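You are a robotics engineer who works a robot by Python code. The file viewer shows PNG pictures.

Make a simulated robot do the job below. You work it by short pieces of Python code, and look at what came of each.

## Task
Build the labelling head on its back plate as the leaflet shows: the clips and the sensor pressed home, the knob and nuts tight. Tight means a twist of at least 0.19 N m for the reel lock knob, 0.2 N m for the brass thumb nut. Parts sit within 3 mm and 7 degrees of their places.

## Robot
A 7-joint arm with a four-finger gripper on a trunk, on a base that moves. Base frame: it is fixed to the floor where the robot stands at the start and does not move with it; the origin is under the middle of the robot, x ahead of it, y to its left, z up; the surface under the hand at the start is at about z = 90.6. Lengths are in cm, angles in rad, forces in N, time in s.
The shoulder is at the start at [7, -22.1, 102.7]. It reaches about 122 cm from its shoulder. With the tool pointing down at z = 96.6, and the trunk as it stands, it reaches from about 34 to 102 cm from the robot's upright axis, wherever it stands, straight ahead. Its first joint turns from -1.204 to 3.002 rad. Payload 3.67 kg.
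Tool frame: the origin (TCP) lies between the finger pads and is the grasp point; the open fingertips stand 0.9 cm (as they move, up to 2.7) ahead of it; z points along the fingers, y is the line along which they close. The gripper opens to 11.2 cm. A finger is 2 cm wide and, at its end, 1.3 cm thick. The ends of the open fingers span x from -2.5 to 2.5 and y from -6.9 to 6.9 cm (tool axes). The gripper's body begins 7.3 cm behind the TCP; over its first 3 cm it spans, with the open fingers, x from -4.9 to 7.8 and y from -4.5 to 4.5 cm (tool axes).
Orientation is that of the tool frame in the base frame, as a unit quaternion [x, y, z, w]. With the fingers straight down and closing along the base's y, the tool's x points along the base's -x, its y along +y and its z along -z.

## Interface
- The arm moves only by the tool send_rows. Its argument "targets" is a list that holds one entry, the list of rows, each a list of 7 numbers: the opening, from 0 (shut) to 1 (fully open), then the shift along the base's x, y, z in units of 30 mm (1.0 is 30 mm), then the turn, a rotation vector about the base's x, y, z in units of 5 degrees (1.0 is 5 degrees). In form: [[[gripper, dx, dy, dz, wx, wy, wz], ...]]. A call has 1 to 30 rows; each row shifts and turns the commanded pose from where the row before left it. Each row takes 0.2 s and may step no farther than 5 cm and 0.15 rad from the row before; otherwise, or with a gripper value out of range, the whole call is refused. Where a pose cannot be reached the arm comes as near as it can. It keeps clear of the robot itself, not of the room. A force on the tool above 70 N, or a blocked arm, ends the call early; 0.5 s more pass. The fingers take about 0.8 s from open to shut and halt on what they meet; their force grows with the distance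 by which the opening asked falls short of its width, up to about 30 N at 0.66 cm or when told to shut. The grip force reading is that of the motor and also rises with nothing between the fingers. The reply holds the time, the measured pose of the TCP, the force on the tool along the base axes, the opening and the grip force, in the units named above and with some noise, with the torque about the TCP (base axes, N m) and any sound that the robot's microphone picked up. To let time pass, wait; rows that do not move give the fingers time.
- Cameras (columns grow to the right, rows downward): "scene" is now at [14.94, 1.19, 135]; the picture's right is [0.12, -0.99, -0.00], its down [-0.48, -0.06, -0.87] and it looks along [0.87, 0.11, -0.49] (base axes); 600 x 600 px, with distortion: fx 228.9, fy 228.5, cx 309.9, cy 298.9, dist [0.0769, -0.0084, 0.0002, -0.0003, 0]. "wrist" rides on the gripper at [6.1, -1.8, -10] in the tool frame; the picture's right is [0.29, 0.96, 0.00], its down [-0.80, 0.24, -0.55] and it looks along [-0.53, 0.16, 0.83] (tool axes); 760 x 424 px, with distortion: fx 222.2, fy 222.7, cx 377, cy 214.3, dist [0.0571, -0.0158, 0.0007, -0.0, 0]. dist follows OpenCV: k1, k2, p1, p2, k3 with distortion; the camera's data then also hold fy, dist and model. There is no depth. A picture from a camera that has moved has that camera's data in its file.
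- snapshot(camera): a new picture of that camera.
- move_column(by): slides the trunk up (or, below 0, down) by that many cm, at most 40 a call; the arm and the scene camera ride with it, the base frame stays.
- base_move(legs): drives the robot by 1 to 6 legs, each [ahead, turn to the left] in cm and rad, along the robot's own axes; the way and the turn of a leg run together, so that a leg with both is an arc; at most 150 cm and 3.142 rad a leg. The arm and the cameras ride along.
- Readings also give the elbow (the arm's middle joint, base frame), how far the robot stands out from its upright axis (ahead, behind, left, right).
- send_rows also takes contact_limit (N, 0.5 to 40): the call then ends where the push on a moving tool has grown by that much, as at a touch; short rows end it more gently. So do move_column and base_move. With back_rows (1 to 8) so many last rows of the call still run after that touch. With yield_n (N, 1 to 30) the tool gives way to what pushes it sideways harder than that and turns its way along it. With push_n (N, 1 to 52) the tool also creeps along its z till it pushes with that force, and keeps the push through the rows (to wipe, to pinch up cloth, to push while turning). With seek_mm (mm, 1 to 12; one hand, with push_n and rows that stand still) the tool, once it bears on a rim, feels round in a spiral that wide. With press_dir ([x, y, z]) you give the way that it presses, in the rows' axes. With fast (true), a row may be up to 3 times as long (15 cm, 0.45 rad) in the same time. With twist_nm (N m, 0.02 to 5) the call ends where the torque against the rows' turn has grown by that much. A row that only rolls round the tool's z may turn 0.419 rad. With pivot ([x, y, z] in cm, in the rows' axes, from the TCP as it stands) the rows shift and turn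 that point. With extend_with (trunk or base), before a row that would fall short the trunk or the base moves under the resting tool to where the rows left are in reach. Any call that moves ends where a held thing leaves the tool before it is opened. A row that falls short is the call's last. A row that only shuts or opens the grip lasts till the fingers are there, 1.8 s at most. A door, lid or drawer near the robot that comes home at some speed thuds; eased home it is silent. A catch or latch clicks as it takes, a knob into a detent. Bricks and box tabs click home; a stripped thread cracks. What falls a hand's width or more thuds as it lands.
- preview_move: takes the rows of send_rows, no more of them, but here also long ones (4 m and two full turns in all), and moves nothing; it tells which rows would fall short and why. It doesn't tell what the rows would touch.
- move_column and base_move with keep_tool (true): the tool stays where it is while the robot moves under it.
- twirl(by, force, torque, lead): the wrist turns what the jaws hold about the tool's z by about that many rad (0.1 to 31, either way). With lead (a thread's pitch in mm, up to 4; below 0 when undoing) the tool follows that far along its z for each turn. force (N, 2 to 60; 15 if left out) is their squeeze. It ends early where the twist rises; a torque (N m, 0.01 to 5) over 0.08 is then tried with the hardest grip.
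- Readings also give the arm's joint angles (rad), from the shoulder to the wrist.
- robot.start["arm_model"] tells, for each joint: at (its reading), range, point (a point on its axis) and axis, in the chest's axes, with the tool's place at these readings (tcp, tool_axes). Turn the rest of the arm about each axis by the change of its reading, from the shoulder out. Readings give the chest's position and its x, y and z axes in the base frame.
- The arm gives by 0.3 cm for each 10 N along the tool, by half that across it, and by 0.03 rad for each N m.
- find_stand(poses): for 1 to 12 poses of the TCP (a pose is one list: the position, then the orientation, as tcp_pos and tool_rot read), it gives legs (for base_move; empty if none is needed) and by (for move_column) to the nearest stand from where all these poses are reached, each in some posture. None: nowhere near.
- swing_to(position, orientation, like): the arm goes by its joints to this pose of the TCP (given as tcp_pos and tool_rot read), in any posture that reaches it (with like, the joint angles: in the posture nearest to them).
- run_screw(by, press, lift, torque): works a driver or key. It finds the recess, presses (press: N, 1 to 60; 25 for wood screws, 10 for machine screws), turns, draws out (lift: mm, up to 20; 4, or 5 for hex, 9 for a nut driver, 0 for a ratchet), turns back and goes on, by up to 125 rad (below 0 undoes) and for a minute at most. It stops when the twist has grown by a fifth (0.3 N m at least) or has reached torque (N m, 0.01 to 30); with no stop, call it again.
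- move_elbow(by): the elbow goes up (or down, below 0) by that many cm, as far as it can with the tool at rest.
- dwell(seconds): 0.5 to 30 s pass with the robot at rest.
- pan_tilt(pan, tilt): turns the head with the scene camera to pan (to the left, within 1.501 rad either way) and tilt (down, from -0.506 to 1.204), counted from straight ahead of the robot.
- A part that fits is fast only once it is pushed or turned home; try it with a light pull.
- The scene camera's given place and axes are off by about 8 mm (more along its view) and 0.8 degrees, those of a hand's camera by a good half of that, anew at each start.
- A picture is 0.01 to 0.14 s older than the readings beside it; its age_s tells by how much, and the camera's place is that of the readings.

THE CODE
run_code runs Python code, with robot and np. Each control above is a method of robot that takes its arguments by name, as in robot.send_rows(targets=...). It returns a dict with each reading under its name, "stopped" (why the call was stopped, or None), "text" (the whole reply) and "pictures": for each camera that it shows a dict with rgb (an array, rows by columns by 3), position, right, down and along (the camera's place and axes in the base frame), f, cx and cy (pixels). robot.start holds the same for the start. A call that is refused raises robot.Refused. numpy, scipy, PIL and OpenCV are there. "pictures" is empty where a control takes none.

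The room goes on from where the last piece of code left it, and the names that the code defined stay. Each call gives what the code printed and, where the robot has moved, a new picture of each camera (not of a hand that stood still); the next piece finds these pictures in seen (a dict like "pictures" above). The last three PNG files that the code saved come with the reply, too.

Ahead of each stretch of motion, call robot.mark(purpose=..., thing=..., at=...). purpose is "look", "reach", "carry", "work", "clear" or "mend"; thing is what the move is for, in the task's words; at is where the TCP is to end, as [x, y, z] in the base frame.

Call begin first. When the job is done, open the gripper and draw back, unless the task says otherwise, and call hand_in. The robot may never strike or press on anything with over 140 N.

Request:
begin()

```text
The code runs in /workdir/runs/start0.
clock: 0.0
tcp_pos: [67.56, -28.71, 125.71]
tool_rot: [0.0, 1.0, 0.0, 0.001]
ft_force: [-0.8, 0.3, 0.6]
torque: [-0.01, 0.01, 0.0]
width: 11.19
grasp_force: 0.0
joint angles: [2.96, 0.012, -0.115, 1.574, 0.009, -1.386, -0.117]
elbow: [20.01, -22.88, 152.91]
trunk travel left (down, up): [-47.5, 36.5]
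robot x, y, heading: [-0.41, 0.06, -0.001]
stands out: [72.4, 28.0, 30.0, 36.6]
chest position: [0.06, -0.01, 102.69]
chest axes: [[1.0, 0.0, -0.0001], [0.0, 1.0, 0.0003], [0.0001, -0.0003, 1.0]]
head pan, tilt: [0.124, 0.508]
at 0 s; pictures: scene, wrist
```

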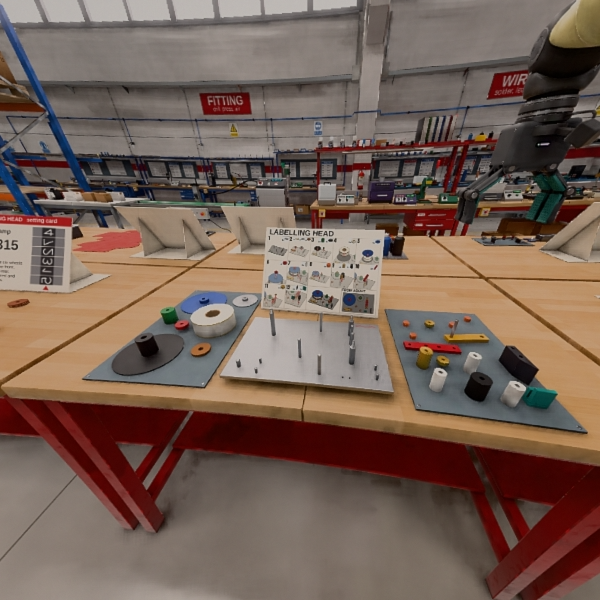

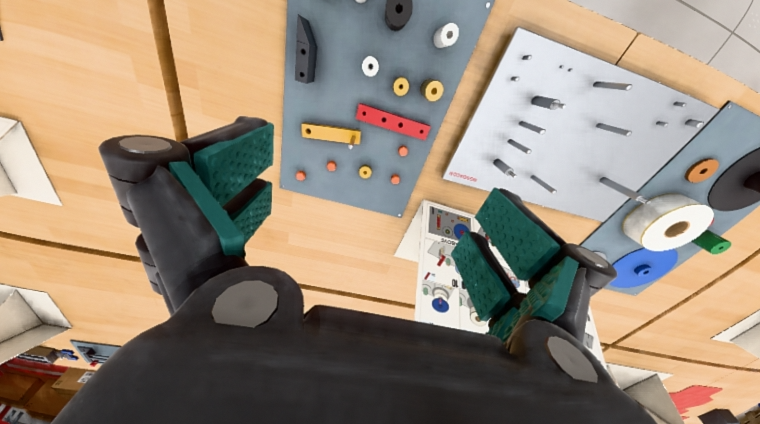

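```python
import numpy as np, cv2
from PIL import Image
print(robot.start.keys())
for k,v in robot.start.items():
    if k not in('pictures','text'): print(k,v)
for c,p in robot.start['pictures'].items():
    print(c,{k:(v if k!='rgb' else v.shape) for k,v in p.items()})
print([m for m in dir(robot) if not m.startswith('_')])
def crop(rgb,x0,y0,x1,y1,s,name):
    im=Image.fromarray(rgb).crop((x0,y0,x1,y1)).resize((int((x1-x0)*s),int((y1-y0)*s)),Image.LANCZOS); im.save(name); return im
sc=robot.start['pictures']['scene']['rgb']
crop(sc,250,220,400,325,8,'leaf.png')
crop(sc,70,280,400,410,4,'left.png')
crop(sc,370,290,600,440,5,'right.png')
```

```text
dict_keys(['stopped', 'text', 'clock', 'tcp_pos', 'tool_rot', 'ft_force', 'torque', 'width', 'grasp_force', 'joint angles', 'elbow', 'trunk travel left (down, up)', 'robot x, y, heading', 'stands out', 'chest position', 'chest axes', 'head pan, tilt', 'pictures', 'arm_model'])
stopped None
clock 0.0
tcp_pos [67.56, -28.71, 125.71]
tool_rot [0.0, 1.0, 0.0, 0.001]
ft_force [-0.8, 0.3, 0.6]
torque [-0.01, 0.01, 0.0]
width 11.19
grasp_force 0.0
joint angles [2.96, 0.012, -0.115, 1.574, 0.009, -1.386, -0.117]
elbow [20.01, -22.88, 152.91]
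trunk travel left (down, up) [-47.5, 36.5]
robot x, y, heading [-0.41, 0.06, -0.001]
stands out [72.4, 28.0, 30.0, 36.6]
chest position [0.06, -0.01, 102.69]
chest axes [[1.0, 0.0, -0.0001], [0.0, 1.0, 0.0003], [0.0001, -0.0003, 1.0]]
head pan, tilt [0.124, 0.508]
arm_model {'at': [2.95938, 0.01204, -0.11502, 1.57411, 0.0089, -1.38509, -0.11659], 'range': [[-1.15192, 2.96706], [-0.40143, 2.56563], [-2.56563, 2.56563], [0.03491, 2.51327], [-2.86234, 2.86234], [-2.00713, 2.00713], [-3.00197, 3.00197]], 'point': [[6.99, -13.59, 0.01], [6.99, -22.12, 0.02], [9.81, -22.3, 15.36], [19.97, -23.14, 50.49], [35.64, -24.95, 51.25], [67.5, -28.69, 45.24], [67.5, -28.7, 39.74]], 'axis': [[0.0, -1.0, 0.0003], [0.9835, -0.0001, -0.181], [0.181, -0.0117, 0.9834], [0.1149, 0.9933, -0.0094], [0.9762, -0.1147, -0.1843], [-0.1166, -0.9932, 0.0006], [0.0002, -0.0006, -1.0]], 'slides': [False, False, False, False, False, False, False], 'tcp': [67.5, -28.71, 23.09], 'tool_axes': [[-1.0, 0.0003, -0.0002], [0.0003, 1.0, -0.0006], [0.0002, -0.0006, -1.0]]}
scene {'position': array([ 14.94,   1.19, 135.  ]), 'right': array([ 1.238e-01, -9.923e-01, -3.000e-04]), 'down': array([-0.4821, -0.0598, -0.8741]), 'along': array([ 0.8674,  0.1083, -0.4858]), 'f': 228.9, 'cx': 309.9, 'cy': 298.9, 'fy': 228.5, 'dist': array([ 0.0769, -0.0084,  0.0002, -0.0003,  0.    ]), 'model': 'radial', 'age_s': 0.081, 'rgb': (600, 600, 3)}
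wrist {'position': array([ 61.4 , -30.65, 135.55]), 'right': array([-2.877e-01,  9.577e-01, -2.000e-04]), 'down': array([0.7979, 0.2398, 0.5531]), 'along': array([ 0.5297,  0.159 , -0.8331]), 'f': 222.2, 'cx': 377.0, 'cy': 214.3, 'fy': 222.7, 'dist': array([ 0.0571, -0.0158,  0.0007, -0.    ,  0.    ]), 'model': 'radial', 'age_s': 0.087, 'rgb': (424, 760, 3)}
['Refused', 'start']
at 0 s; pictures: leaf.png, left.png, right.png
```

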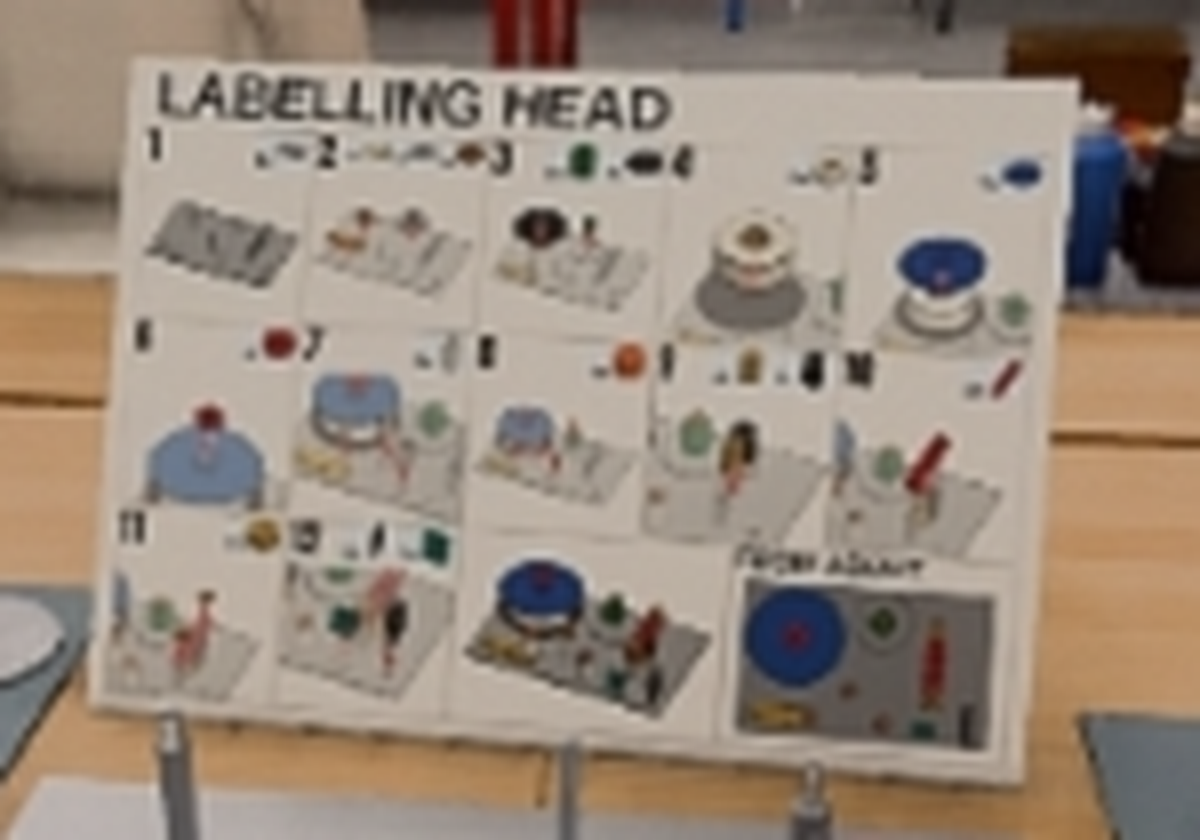

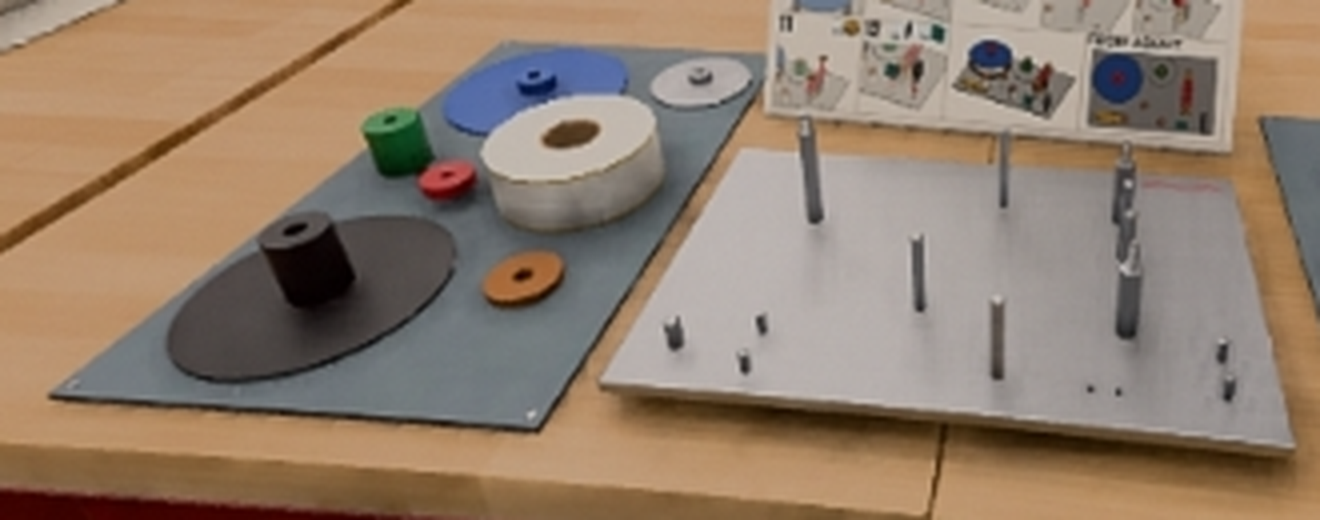

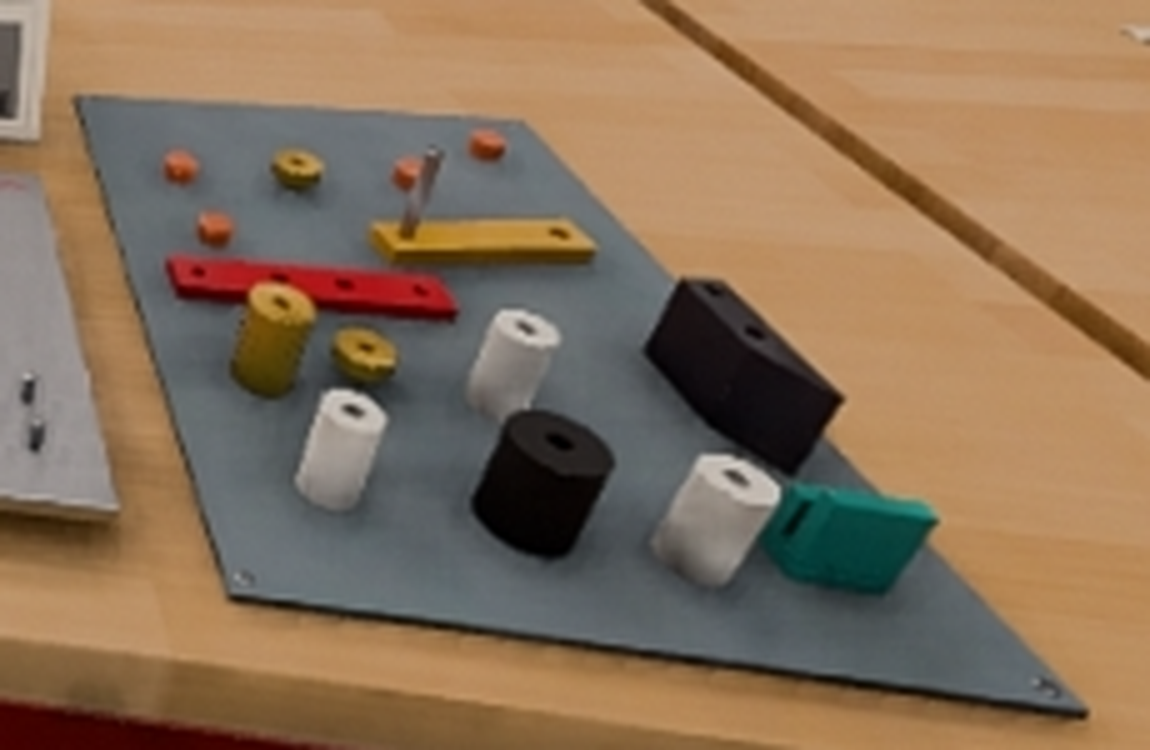

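```python
from scipy.spatial.transform import Rotation as R
import time
def K(p): return np.array([[p['f'],0,p['cx']],[0,p.get('fy',p['f']),p['cy']],[0,0,1.]])
def Rc(p): return np.stack([p['right'],p['down'],p['along']],1)
def ray(p,u,v):
    x=cv2.undistortPointsIter(np.array([[[u,v]]],float),K(p),np.array(p['dist'],float),None,None,(3,100,1e-9))[0,0]
    d=Rc(p)@np.array([x[0],x[1],1.]); return np.array(p['position'],float),d/np.linalg.norm(d)
def onz(p,u,v,z):
    o,d=ray(p,u,v); return o+d*(z-o[2])/d[2]
def proj(p,X):
    X=np.atleast_2d(np.array(X,float)); c=(X-p['position'])@Rc(p)
    x=c[:,0]/c[:,2]; y=c[:,1]/c[:,2]; k1,k2,p1,p2,k3=p['dist']; r2=x*x+y*y
    s=1+k1*r2+k2*r2*r2+k3*r2**3
    xd=x*s+2*p1*x*y+p2*(r2+2*x*x); yd=y*s+p1*(r2+2*y*y)+2*p2*x*y
    return np.stack([p['f']*xd+p['cx'],p.get('fy',p['f'])*yd+p['cy']],1)
def tri(obs):
    A=np.zeros((3,3));b=np.zeros(3)
    for p,u,v in obs:
        o,d=ray(p,u,v);M=np.eye(3)-np.outer(d,d);A+=M;b+=M@o
    X=np.linalg.solve(A,b); return X,[np.round(proj(p,X)[0]-[u,v],1) for p,u,v in obs]
def snap(cam,n=4):
    ps=[robot.snapshot(camera=cam) for i in range(n)]
    ps=[q['pictures'][cam] for q in ps]
    p=dict(ps[-1]); p['rgb']=np.clip(np.mean([q['rgb'].astype(float) for q in ps],0)+.5,0,255).astype(np.uint8)
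    for k in('position','right','down','along'): p[k]=np.mean([q[k] for q in ps],0)
    return p
S0=snap('scene',8); W0=snap('wrist',8)
def ortho(p,x0,x1,y0,y1,z,s,name=None):
    # picture up = +x, left = +y
    xs=np.arange(x1,x0,-1/s); ys=np.arange(y1,y0,-1/s)
    X,Y=np.meshgrid(xs,ys,indexing='ij'); P=np.stack([X.ravel(),Y.ravel(),np.full(X.size,z)],1)
    uv=proj(p,P).astype(np.float32)
    im=cv2.remap(p['rgb'],uv[:,0].reshape(X.shape),uv[:,1].reshape(X.shape),cv2.INTER_CUBIC)
    im=np.ascontiguousarray(im)
    st=5 if (x1-x0)>18 else 1
    for x in np.arange(np.ceil(x0/st)*st,x1,st):
        r=int((x1-x)*s); cv2.line(im,(0,r),(12,r),(255,0,0),1); cv2.putText(im,'%g'%x,(14,r+4),0,.45,(255,0,0),1)
    for y in np.arange(np.ceil(y0/st)*st,y1,st):
        c=int((y1-y)*s); cv2.line(im,(c,0),(c,12),(255,0,0),1); cv2.putText(im,'%g'%y,(c-10,26),0,.45,(255,0,0),1)
    if name: Image.fromarray(im).save(name)
    return im
ortho(S0,35,100,-55,65,90.9,12,'a.png')
ortho(W0,35,100,-55,65,90.9,12,'b.png')
crop(W0['rgb'],260,0,760,320,3,'c.png')
print(robot.snapshot(camera='wrist')['text'])
```

```text
taken
at 0 s; pictures: a.png, b.png, c.png
```

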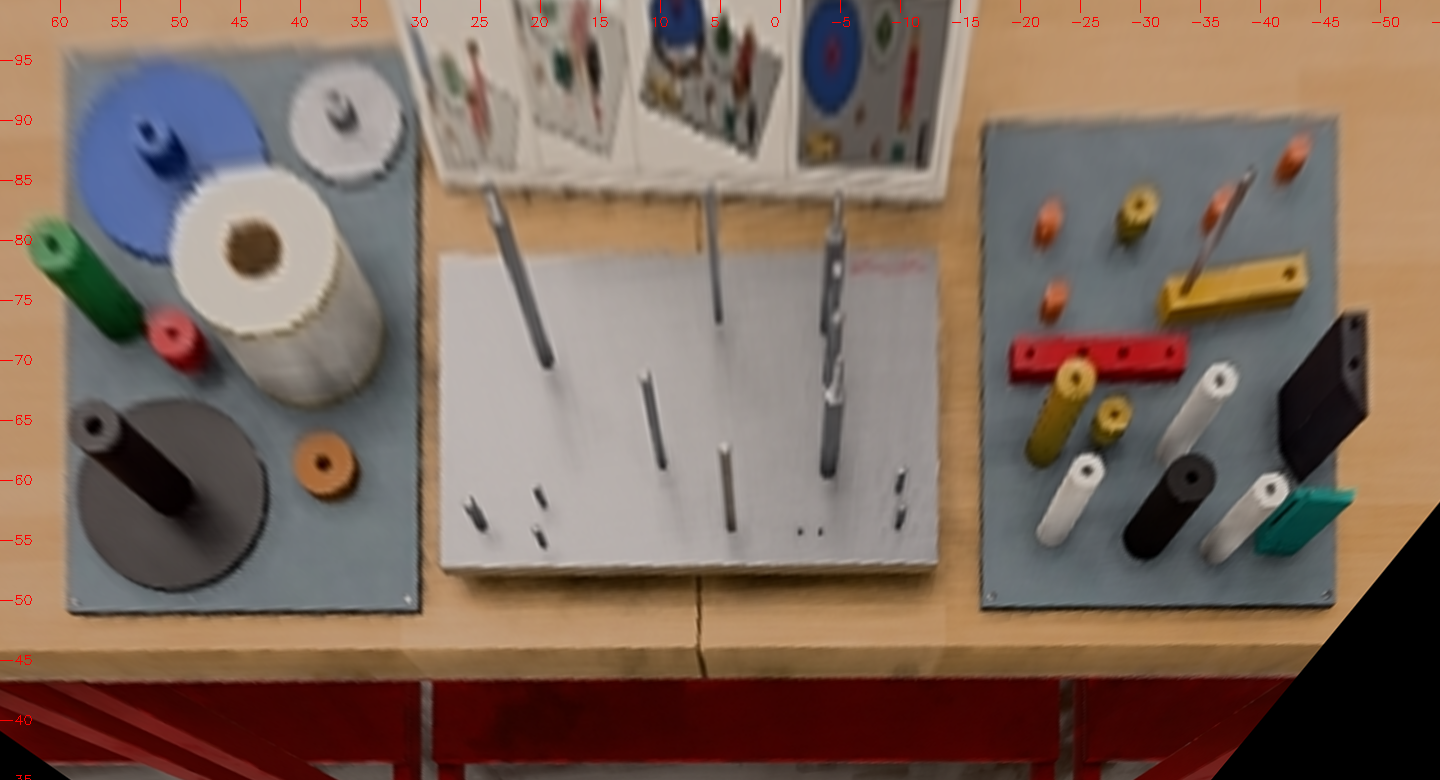

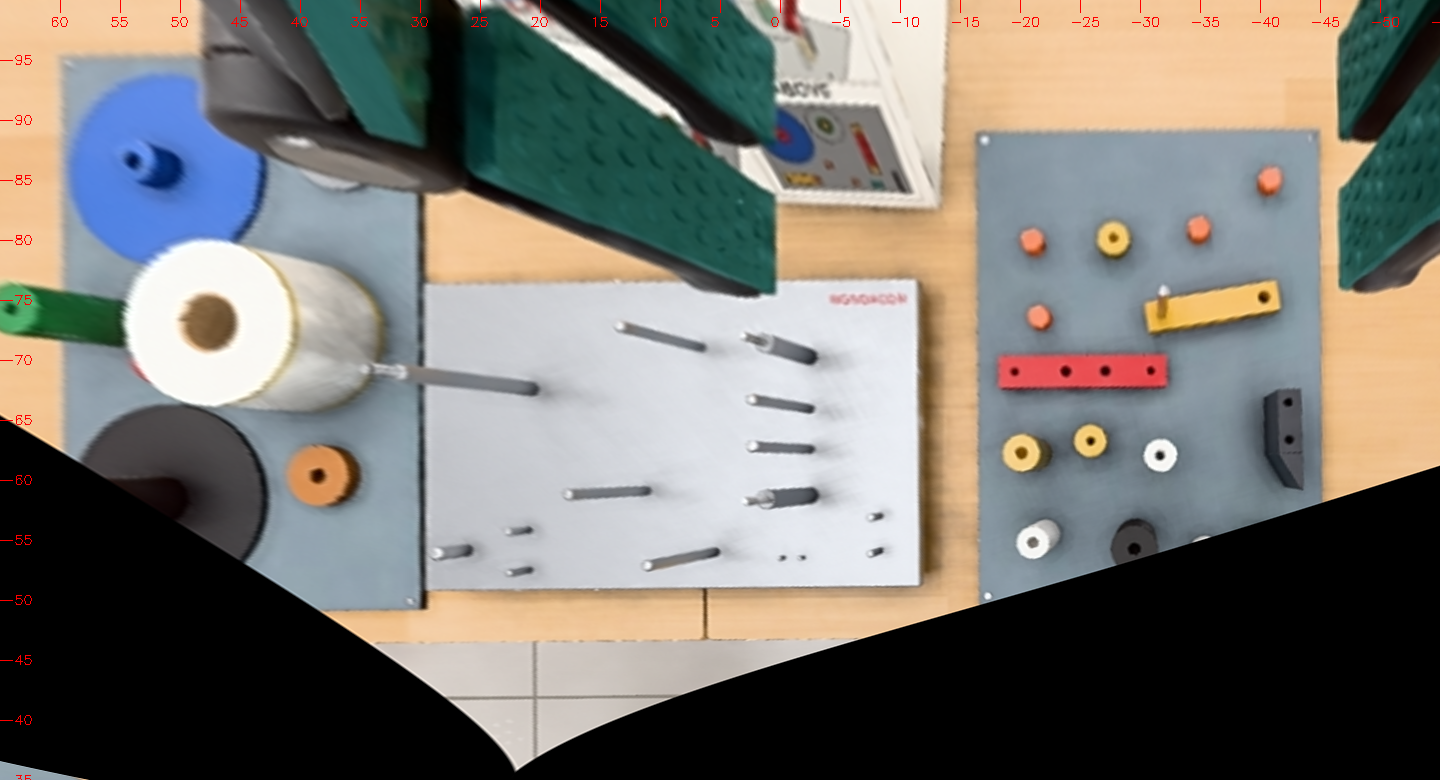

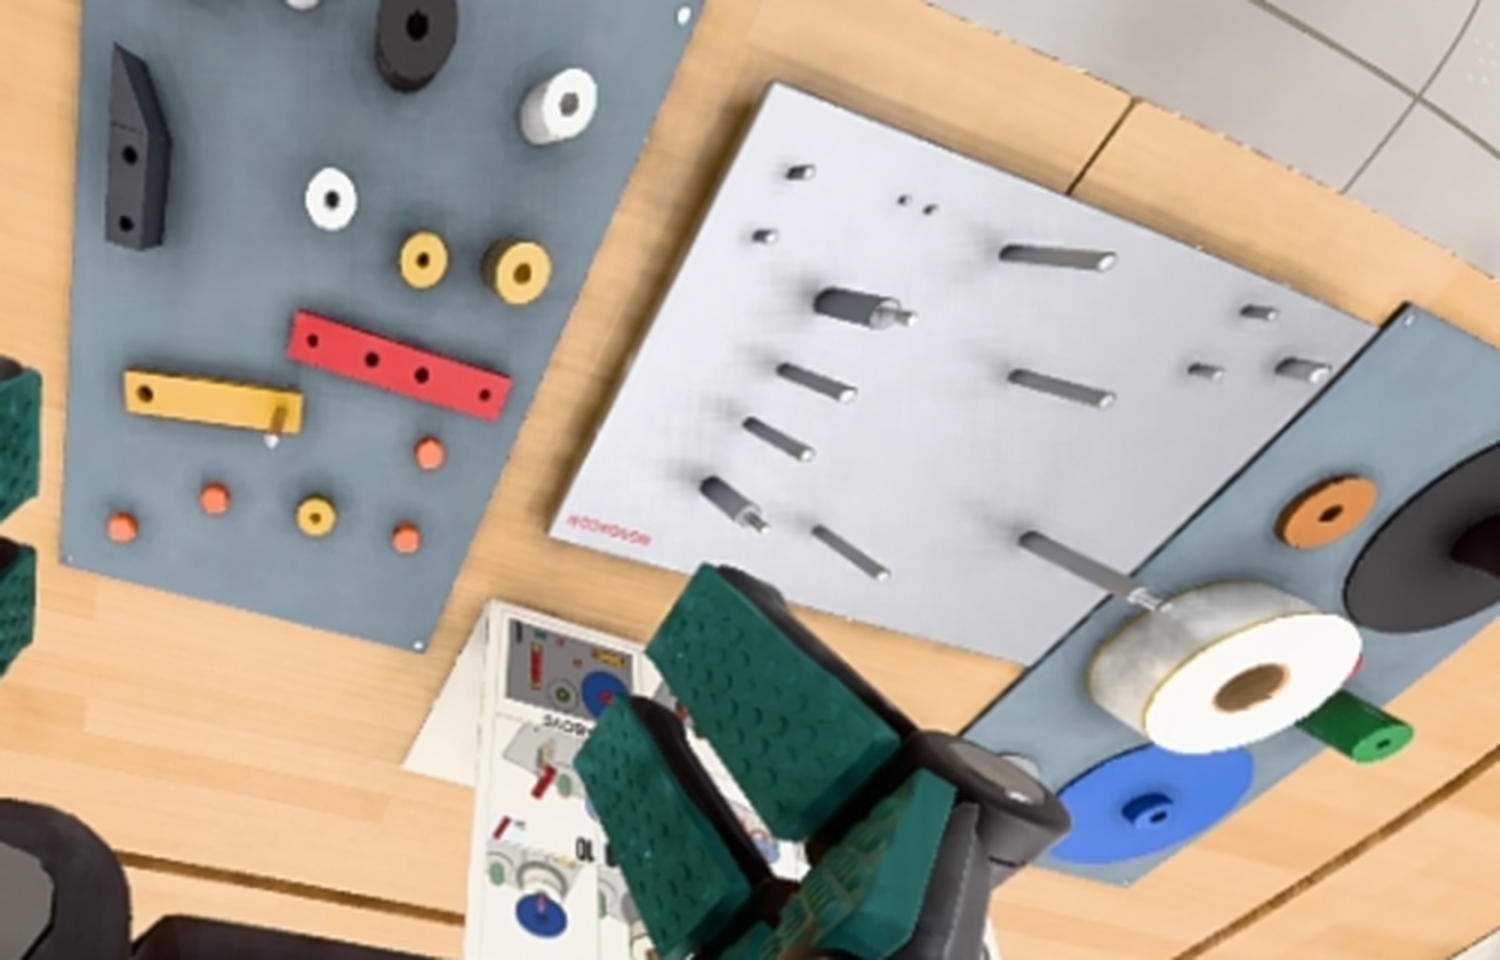

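```python
def w3(u,v): return (W0,260+(u+.5)/3-.5,(v+.5)/3-.5)
def sl(u,v): return (S0,70+(u+.5)/4-.5,280+(v+.5)/4-.5)
def sr(u,v): return (S0,370+(u+.5)/5-.5,290+(v+.5)/5-.5)
pts={'plateFR':[w3(775,82),sl(1293,442)],'plateBR':[w3(548,534),sl(1230,180)],'spindle top':[w3(1160,604),sl(806,120)],'spindle base':[w3(1026,541),sl(815,218)],
'reel':[w3(1252,686),sl(570,133)],'green':[w3(1383,744),sl(391,119)],'blue':[w3(1152,817),sl(534,76)],'washer':[w3(1330,513),sl(524,274)],
'matL FR':[w3(1409,319),sl(531,415)],'matR FL':[w3(684,15),sr(243,580)],'white':[w3(332,199),sr(524,327)],'brass':[w3(522,272),sr(282,303)],'nut':[w3(423,260),sr(366,347)],'nut2':[w3(315,517),sr(298,163)]}
for k,o in pts.items():
    X,e=tri(o); print(k,X.round(1),e)
q=[0,1,0,0]
poses=[[85,51,94]+q,[89,36,93]+q,[58,50,96]+q,[85,-41,92]+q,[55,-41,93]+q,[54,-8,95]+q,[54,25,95]+q,[85,51,110]+q,[54,-8,110]+q]
print(robot.find_stand(poses=poses))
print(robot.preview_move(targets=[[[1,(85-67.56)/3,(51+28.7)/3,(94-125.7)/3,0,0,0]]]))
for nm,uv in {'legL':(135,522),'legL2':(155,530),'legR':(500,592),'card bl':(0,290),'card br':(68,292)}.items():
    print(nm,onz(S0,*uv,0 if 'leg' in nm else 90.6).round(1))
crop(S0['rgb'],0,200,120,320,6,'a.png')
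crop(S0['rgb'],250,220,400,325,8,'leaf.png')
```

```text
plateFR [ 51.7 -12.4  92.9] [array([-0.1, -0.2]), array([-0.1, -0.1])]
plateBR [ 75.9 -12.3  93.1] [array([0., 0.]), array([0., 0.])]
spindle top [ 67.3  18.6 101.5] [array([-0.1, -0.1]), array([-0. , -0.1])]
spindle base [67.6 18.6 92.8] [array([0.2, 0.2]), array([0.1, 0.1])]
reel [71.7 38.9 96. ] [array([0.6, 0.5]), array([0.2, 0.4])]
green [73.  54.4 95.5] [array([-0., -0.]), array([0., 0.])]
blue [85.9 50.5 92.5] [array([0.2, 0.2]), array([0.1, 0.1])]
washer [60.4 37.2 91.8] [array([0.4, 0.3]), array([0.2, 0.3])]
matL FR [49.9 30.9 90.9] [array([0.4, 0.3]), array([0.2, 0.3])]
matR FL [ 50.3 -17.4  91. ] [array([-0.4, -1.1]), array([-0.7, -0.5])]
white [ 61.8 -31.7  96.4] [array([-1. , -1.5]), array([-1.2, -0.5])]
brass [ 62.1 -21.5  96.2] [array([-0.3, -0.6]), array([-0.4, -0.3])]
nut [ 63.1 -26.2  93.2] [array([-0.7, -1.1]), array([-0.9, -0.5])]
nut2 [ 79.  -28.   93.5] [array([-0.4, -0.6]), array([-0.4, -0.3])]
{'stopped': None, 'text': 'legs: [[0.0, 1.107], [33.54, 0.0], [0.0, -1.107]]\nby: 0.0', 'legs': [[0.0, 1.107], [33.54, 0.0], [0.0, -1.107]], 'by': 0.0, 'pictures': {}}
{'stopped': None, 'text': 'would fall short: row 1 (row 1: joint 2 at its end (1 is at the shoulder); short by 13.9 cm and 0.0 rad; no clear posture reaches the last pose from here; with extend_with the robot looks for a place from which the rows are in reach)', 'would fall short': 'row 1 (row 1: joint 2 at its end (1 is at the shoulder); short by 13.9 cm and 0.0 rad; no clear posture reaches the last pose from here; with extend_with the robot looks for a place from which the rows are in reach)', 'pictures': {}}
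legL [51.8 81.1  0. ]
legL2 [50.3 70.9  0. ]
legR [ 51.6 -62.2   0. ]
card bl [ 86.5 131.5  90.6]
card br [ 88.1 106.4  90.6]
at 0 s; pictures: scene, wrist, a.png, leaf.png
```

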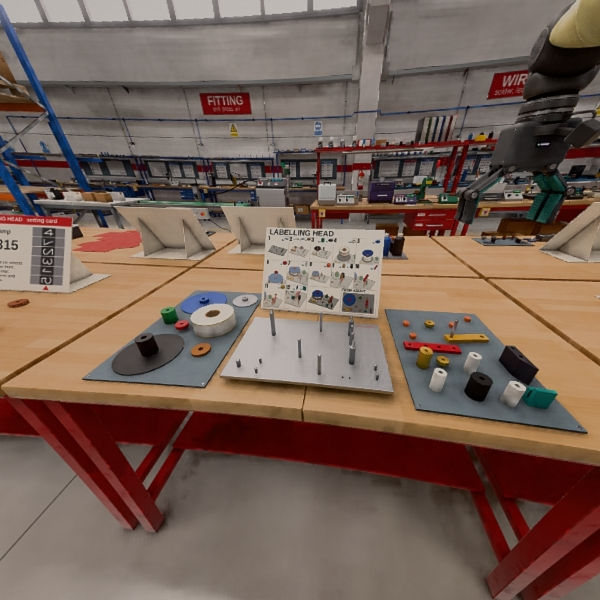

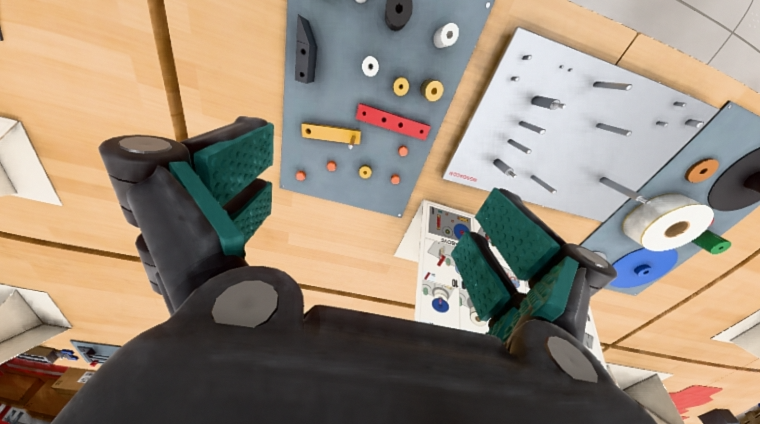

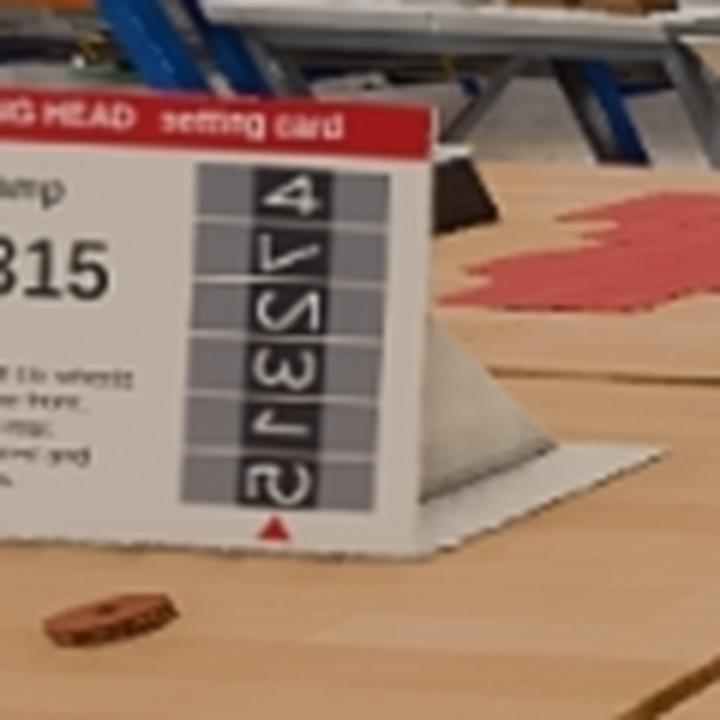

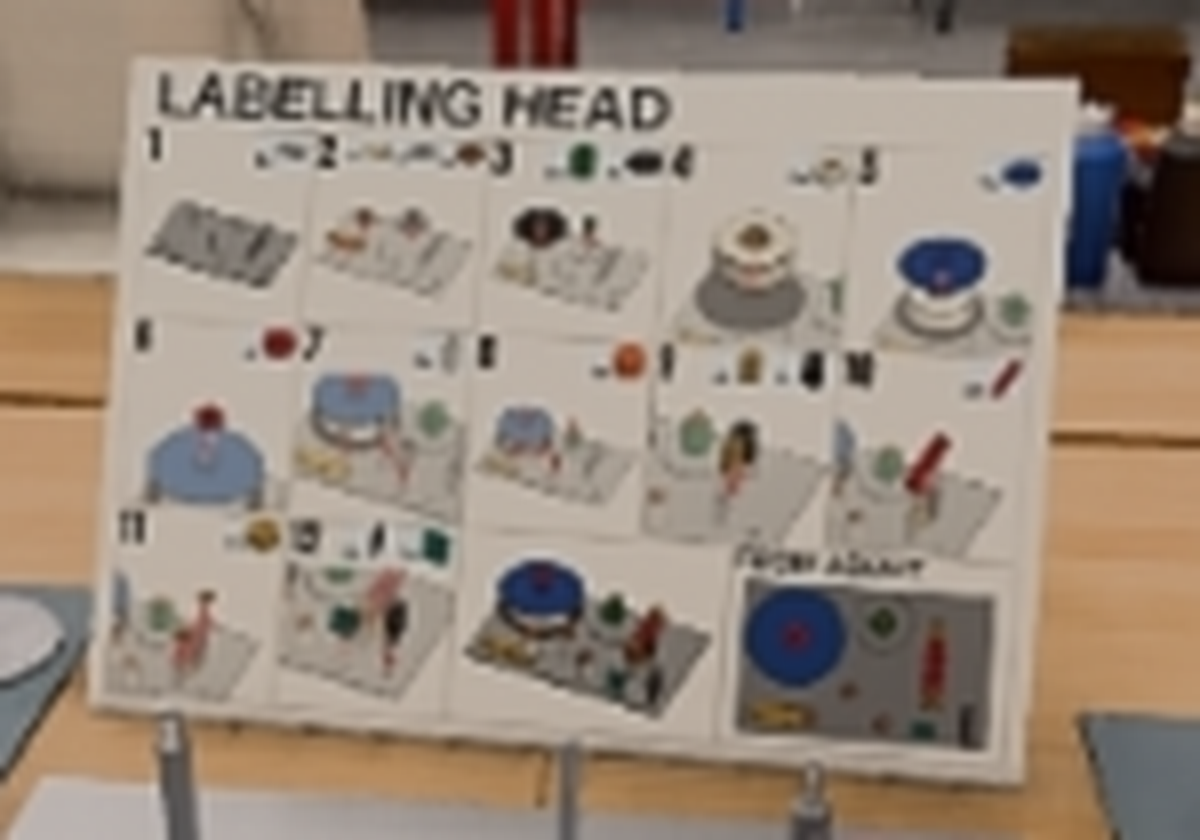

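```python
AM=robot.start['arm_model']; q0=np.array(AM['at']); AX=np.array(AM['axis']); PT=np.array(AM['point']); LIM=np.array(AM['range'])
AX=AX/np.linalg.norm(AX,axis=1)[:,None]
def fk(q,jac=False):
    Rm=np.eye(3);t=np.zeros(3);ax=[];pt=[]
    for i in range(7):
        ax.append(Rm@AX[i]);pt.append(Rm@PT[i]+t)
        Ri=R.from_rotvec(AX[i]*(q[i]-q0[i])).as_matrix()
        t=t+Rm@(PT[i]-Ri@PT[i]);Rm=Rm@Ri
    p=Rm@np.array(AM['tcp'])+t; Rt=Rm@np.array(AM['tool_axes']).T
    if jac: return p,Rt,np.array([np.r_[np.cross(a,p-b),a*30] for a,b in zip(ax,pt)]).T,pt
    return p,Rt
def ik(p,Rt,q,it=60):
    q=np.array(q,float); mid=LIM.mean(1); half=(LIM[:,1]-LIM[:,0])/2
    for k in range(it):
        pp,RR,J,pt=fk(q,True); e=np.r_[p-pp,30*R.from_matrix(Rt@RR.T).as_rotvec()]
        Ji=J.T@np.linalg.inv(J@J.T+4*np.eye(6)); g=-((q-mid)/half)**5*0.15*(k<it-10)
        dq=Ji@e+(np.eye(7)-Ji@J)@g; dq*=min(1,0.3/np.abs(dq).max()); q=np.clip(q+dq,LIM[:,0],LIM[:,1])
    pp,RR,J,pt=fk(q,True); return q,np.linalg.norm(np.r_[p-pp,30*R.from_matrix(Rt@RR.T).as_rotvec()]),pt[3]
DOWN=R.from_quat([0,1,0,0]).as_matrix()
def Rz(a): return R.from_euler('z',a).as_matrix()
P=[[86,51,93],[88,36,93],[58,50,96],[73,55,95],[85,-41,92],[55,-41,93],[54,-8,95],[54,6,99],[54,25,95],[86,51,108],[54,-8,110],[54,6,110]]
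for st in [(15,30,0),(10,28,0),(5,25,0),(8,20,0.2),(8,12,0.4),(4,8,0.6),(6,16,0.3),(0,0,0.7)]:
    out=[]
    for p in P:
        pc=Rz(-st[2])@(np.array(p)-[st[0],st[1],102.7]); q,e,el=ik(pc,Rz(-st[2])@DOWN,q0)
        out.append('%.2f%s'%(np.min(np.minimum(q-LIM[:,0],LIM[:,1]-q)),'!%.0f'%e if e>.3 else ''))
    print(st,out)
```

```text
(15, 30, 0) ['0.36', '0.47', '0.45', '0.36', '0.47', '0.38', '0.01', '0.00!12', '0.02', '0.39', '0.00!5', '0.00!20']
(10, 28, 0) ['0.31', '0.43', '0.42', '0.33', '0.52', '0.36', '0.00', '0.00!9', '0.13', '0.31', '0.00!4', '0.00!7']
(5, 25, 0) ['0.24', '0.38', '0.38', '0.27', '0.59', '0.33', '0.00', '0.00!2', '0.26', '0.21', '0.00!3', '0.21']
(8, 20, 0.2) ['0.34', '0.45', '0.44', '0.36', '0.45', '0.40', '0.00', '0.00!11', '0.16', '0.34', '0.00!6', '0.00!20']
(8, 12, 0.4) ['0.38', '0.47', '0.45', '0.38', '0.45', '0.25', '0.00!6', '0.00!12', '0.16', '0.38', '0.00!9', '0.00!18']
(4, 8, 0.6) ['0.42', '0.48', '0.44', '0.43', '0.51', '0.25', '0.00!5', '0.00!5', '0.04', '0.42', '0.00!5', '0.00!12']
(6, 16, 0.3) ['0.35', '0.45', '0.45', '0.37', '0.45', '0.35', '0.00', '0.00!11', '0.17', '0.35', '0.00!6', '0.00!16']
(0, 0, 0.7) ['0.40', '0.49', '0.45', '0.39', '0.51', '0.20', '0.00!1', '0.00!3', '0.12', '0.38', '0.00!4', '0.00!8']
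at 0 s; pictures: none, as the robot has not moved
```

```python
for h in (110,118,126):
  for st in [(10,28,0),(5,25,0),(3,30,0),(6,16,0.3),(3,14,0.4),(0,0,0.7),(0,0,0.5)]:
    out=[]
    for p in P:
        pc=Rz(-st[2])@(np.array(p)-[st[0],st[1],h]); q,e,el=ik(pc,Rz(-st[2])@DOWN,q0)
        m=np.minimum(q-LIM[:,0],LIM[:,1]-q)
        out.append('%.2f/%d%s'%(m.min(),m.argmin()+1,'!%.0f'%e if e>.3 else ''))
    print(h,st,' '.join(out))
```

```text
110 (10, 28, 0) 0.30/2 0.40/2 0.35/2 0.30/2 0.59/1 0.33/1 0.05/4 0.00/1!2 0.09/4 0.32/2 0.00/1!1 0.00/1!8
110 (5, 25, 0) 0.24/2 0.36/2 0.32/2 0.25/2 0.66/1 0.33/1 0.12/1 0.04/1 0.22/4 0.23/2 0.00/1!2 0.00/1
110 (3, 30, 0) 0.28/2 0.38/2 0.37/2 0.30/2 0.74/1 0.37/1 0.16/1 0.05/1 0.22/4 0.28/2 0.01/1 0.00/1!7
110 (6, 16, 0.3) 0.34/2 0.43/2 0.38/2 0.34/2 0.48/1 0.32/4 0.00/4!4 0.00/1!3 0.16/4 0.36/2 0.00/1!2 0.00/1!14
110 (3, 14, 0.4) 0.36/2 0.45/2 0.41/2 0.37/2 0.49/1 0.33/4 0.00/4!2 0.00/1!2 0.18/1 0.37/2 0.00/2 0.00/1!7
110 (0, 0, 0.7) 0.40/2 0.49/2 0.41/2 0.39/2 0.50/1 0.17/4 0.00/4!4 0.00/1 0.23/1 0.40/2 0.00/2 0.00/1!4
110 (0, 0, 0.5) 0.25/2 0.40/2 0.35/2 0.28/2 0.47/1 0.17/4 0.02/4 0.05/1 0.32/1 0.22/2 0.00/1!3 0.00/1!6
118 (10, 28, 0) 0.28/2 0.36/2 0.25/2 0.27/2 0.68/1 0.33/1 0.03/4 0.00/4!1 0.08/4 0.31/2 0.00/1 0.00/1!5
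118 (5, 25, 0) 0.23/2 0.34/2 0.26/2 0.24/2 0.75/1 0.36/1 0.12/4 0.09/4 0.21/4 0.24/2 0.00/1 0.00/1
118 (3, 30, 0) 0.26/2 0.36/2 0.30/2 0.28/2 0.83/1 0.40/1 0.19/4 0.13/4 0.20/4 0.28/2 0.06/1 0.00/1
118 (6, 16, 0.3) 0.32/2 0.40/2 0.31/2 0.31/2 0.53/1 0.23/1 0.00/4!5 0.00/4!3 0.15/4 0.35/2 0.00/4 0.00/1!7
118 (3, 14, 0.4) 0.34/2 0.42/2 0.33/2 0.34/2 0.52/1 0.24/1 0.00/4!3 0.00/4!1 0.18/4 0.37/2 0.02/4 0.00/1!5
118 (0, 0, 0.7) 0.39/2 0.48/2 0.37/2 0.37/2 0.49/1 0.15/1 0.00/4!6 0.02/4 0.29/4 0.40/2 0.00/4!1 0.00/1!2
118 (0, 0, 0.5) 0.25/2 0.39/2 0.32/2 0.27/2 0.51/1 0.17/1 0.00/4 0.12/4 0.31/2 0.25/2 0.00/1!1 0.00/1!0
126 (10, 28, 0) 0.26/2 0.32/2 0.16/2 0.24/2 0.80/1 0.40/1 0.05/4 0.00/4!1 0.10/4 0.29/2 0.04/4 0.00/4!1
126 (5, 25, 0) 0.21/2 0.31/2 0.21/2 0.22/2 0.87/1 0.45/1 0.14/4 0.10/4 0.12/2 0.23/2 0.13/4 0.10/4
126 (3, 30, 0) 0.25/2 0.33/2 0.22/2 0.26/2 0.95/1 0.48/1 0.21/4 0.14/4 0.18/2 0.28/2 0.17/1 0.14/4
126 (6, 16, 0.3) 0.30/2 0.36/2 0.23/2 0.28/2 0.62/1 0.23/1 0.00/4!3 0.00/4!3 0.15/2 0.34/2 0.00/4!4 0.00/4!3
126 (3, 14, 0.4) 0.32/2 0.40/2 0.26/2 0.31/2 0.59/1 0.20/1 0.00/4!1 0.00/4!1 0.19/4 0.36/2 0.00/4!2 0.00/4!1
126 (0, 0, 0.7) 0.38/2 0.48/2 0.31/2 0.35/2 0.50/1 0.00/1 0.00/4!4 0.03/4 0.29/2 0.40/2 0.00/4!5 0.03/4
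126 (0, 0, 0.5) 0.23/2 0.37/2 0.28/2 0.25/2 0.59/1 0.20/4 0.02/4 0.12/4 0.21/2 0.25/2 0.01/4 0.12/4
at 0 s; pictures: none, as the robot has not moved
```

```python
robot.mark(purpose='look',thing='floor to the left of the robot',at=[67.6,-28.7,125.7])
r=robot.pan_tilt(pan=1.1,tilt=0.55); print(r['text'])
S1=snap('scene',4)
crop(S1['rgb'],0,0,600,600,2,'a.png')
```

```text
clock: 1.6
tcp_pos: [67.56, -28.71, 125.72]
tool_rot: [0.0, 1.0, 0.0, 0.001]
ft_force: [-0.1, 0.4, 0.5]
torque: [0.03, 0.01, -0.02]
width: 11.19
grasp_force: 0.1
joint angles: [2.96, 0.012, -0.115, 1.574, 0.009, -1.386, -0.117]
elbow: [20.01, -22.88, 152.91]
trunk travel left (down, up): [-47.5, 36.5]
robot x, y, heading: [-0.41, 0.06, -0.001]
stands out: [72.4, 28.0, 30.0, 36.6]
chest position: [0.06, -0.01, 102.69]
chest axes: [[1.0, 0.0, -0.0001], [0.0, 1.0, 0.0003], [0.0001, -0.0003, 1.0]]
head pan, tilt: [1.098, 0.55]
at 2 s; pictures: scene, wrist, a.png
```

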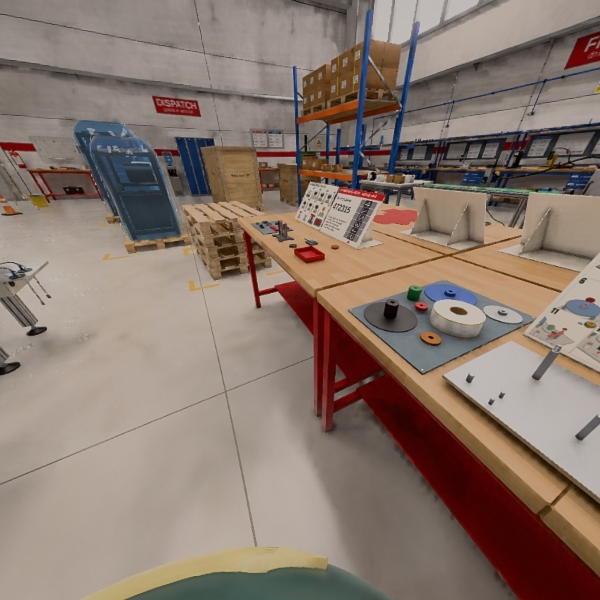

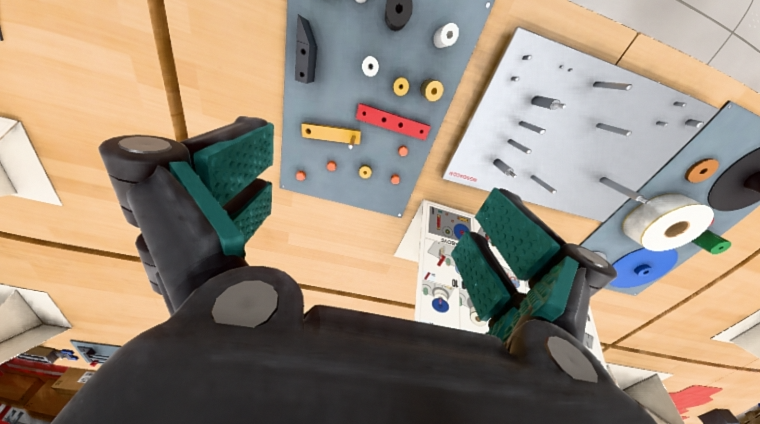

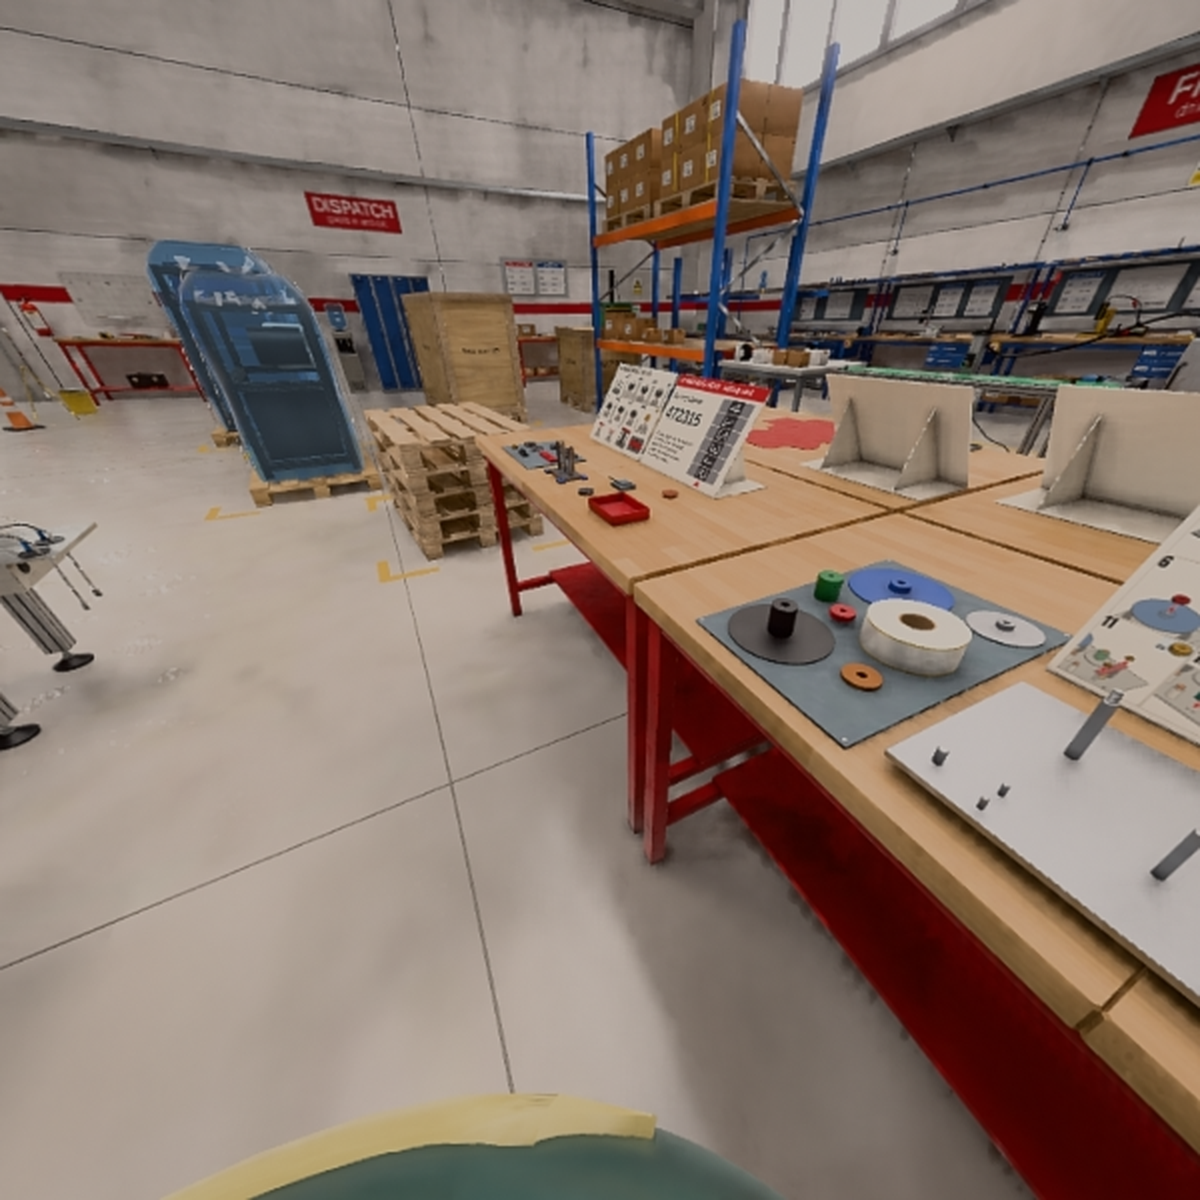

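```python
robot.mark(purpose='reach',thing='stand in front of the back plate and both mats',at=[69,1.3,140])
r=robot.move_column(by=15); print(r['stopped'],r['tcp_pos'])
r=robot.base_move(legs=[[0,1.52],[30,0],[0,-1.52]]); print(r['text'])
r=robot.pan_tilt(pan=-0.35,tilt=0.8); print(r['text'])
S2=snap('scene',6); W2=snap('wrist',6)
```

```text
None [67.63, -28.81, 140.74]
clock: 13.5
tcp_pos: [68.86, 0.48, 140.8]
tool_rot: [0.005, 1.0, 0.0, 0.0]
ft_force: [0.0, 0.9, 0.0]
torque: [0.0, 0.04, -0.02]
width: 11.19
grasp_force: 0.0
joint angles: [2.96, 0.012, -0.113, 1.574, 0.009, -1.386, -0.115]
elbow: [20.96, 6.34, 168.09]
trunk travel left (down, up): [-62.5, 21.5]
robot x, y, heading: [1.47, 29.44, -0.014]
stands out: [72.4, 28.0, 30.0, 36.7]
chest position: [1.63, 29.76, 117.81]
chest axes: [[1.0, -0.0083, -0.0002], [0.0083, 1.0, 0.0005], [0.0002, -0.0005, 1.0]]
head pan, tilt: [1.098, 0.55]
clock: 15.5
tcp_pos: [68.81, 0.51, 140.79]
tool_rot: [0.004, 1.0, 0.0, 0.0]
ft_force: [-0.3, 0.5, 0.4]
torque: [0.02, 0.01, 0.04]
width: 11.19
grasp_force: 0.1
joint angles: [2.962, 0.014, -0.115, 1.576, 0.007, -1.384, -0.117]
elbow: [20.96, 6.34, 168.09]
trunk travel left (down, up): [-62.5, 21.5]
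robot x, y, heading: [1.47, 29.44, -0.012]
stands out: [72.4, 28.0, 30.0, 36.7]
chest position: [1.62, 29.78, 117.81]
chest axes: [[1.0, -0.0073, -0.0001], [0.0073, 1.0, 0.0003], [0.0001, -0.0003, 1.0]]
head pan, tilt: [-0.351, 0.799]
at 15 s; pictures: scene, wrist
```

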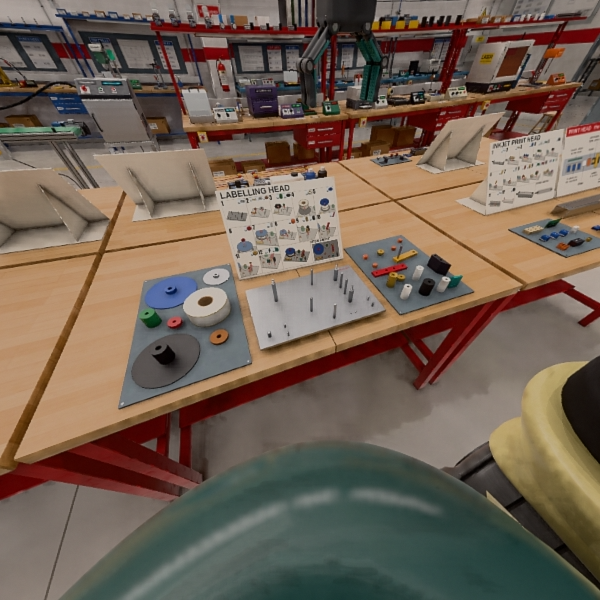

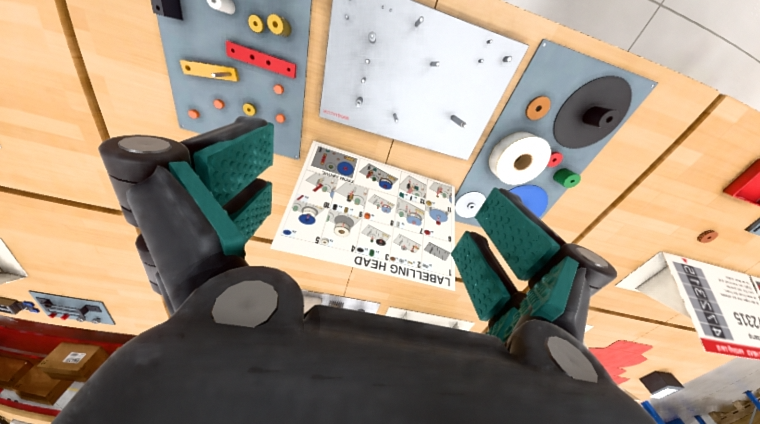

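```python
TL,e=tri([(S0,266.3,226.8),(W2,454.5,290)]);print(TL,e)
TR,e=tri([(S0,384.6,229.5),(W2,272,248)]);print(TR,e)
BR,e=tri([(S0,377.7,317.6),(W2,314,141)]);print(BR,e)
BL,e=tri([(S0,260.6,308),(W2,454.5,187)]);print(BL,e)
def rect(p,s=35,a0=0,a1=1,b0=0,b1=1,name=None):
    w=np.linalg.norm(TR-TL);h=np.linalg.norm(BL-TL)
    a,b=np.meshgrid(np.arange(a0,a1,1/(s*w)),np.arange(b0,b1,1/(s*h)))
    a=a[...,None];b=b[...,None]
    P=(TL*(1-a)+TR*a)*(1-b)+(BL*(1-a)+BR*a)*b
    uv=proj(p,P.reshape(-1,3)).astype(np.float32).reshape(P.shape[0],P.shape[1],2)
    im=cv2.remap(p['rgb'],uv[...,0],uv[...,1],cv2.INTER_LANCZOS4)
    if name: Image.fromarray(im).save(name)
    return im
rect(W2,name='a.png')
ortho(W2,45,100,-50,65,92.9,12,'b.png')
```

```text
[ 99.10866053  27.86748804 117.06810473] [array([-0.3, -0.2]), array([-0.5, -0.3])]
[ 97.48490068 -13.35080541 117.31238374] [array([-1.9,  0.3]), array([-3.4, -0.6])]
[ 83.30315174 -13.10001392  90.93129926] [array([-1.9, -0.1]), array([-2.3, -0.8])]
[85.05928512 28.80027458 90.75987558] [array([-1.1, -0.5]), array([-1.5, -0.5])]
at 15 s; pictures: a.png, b.png
```

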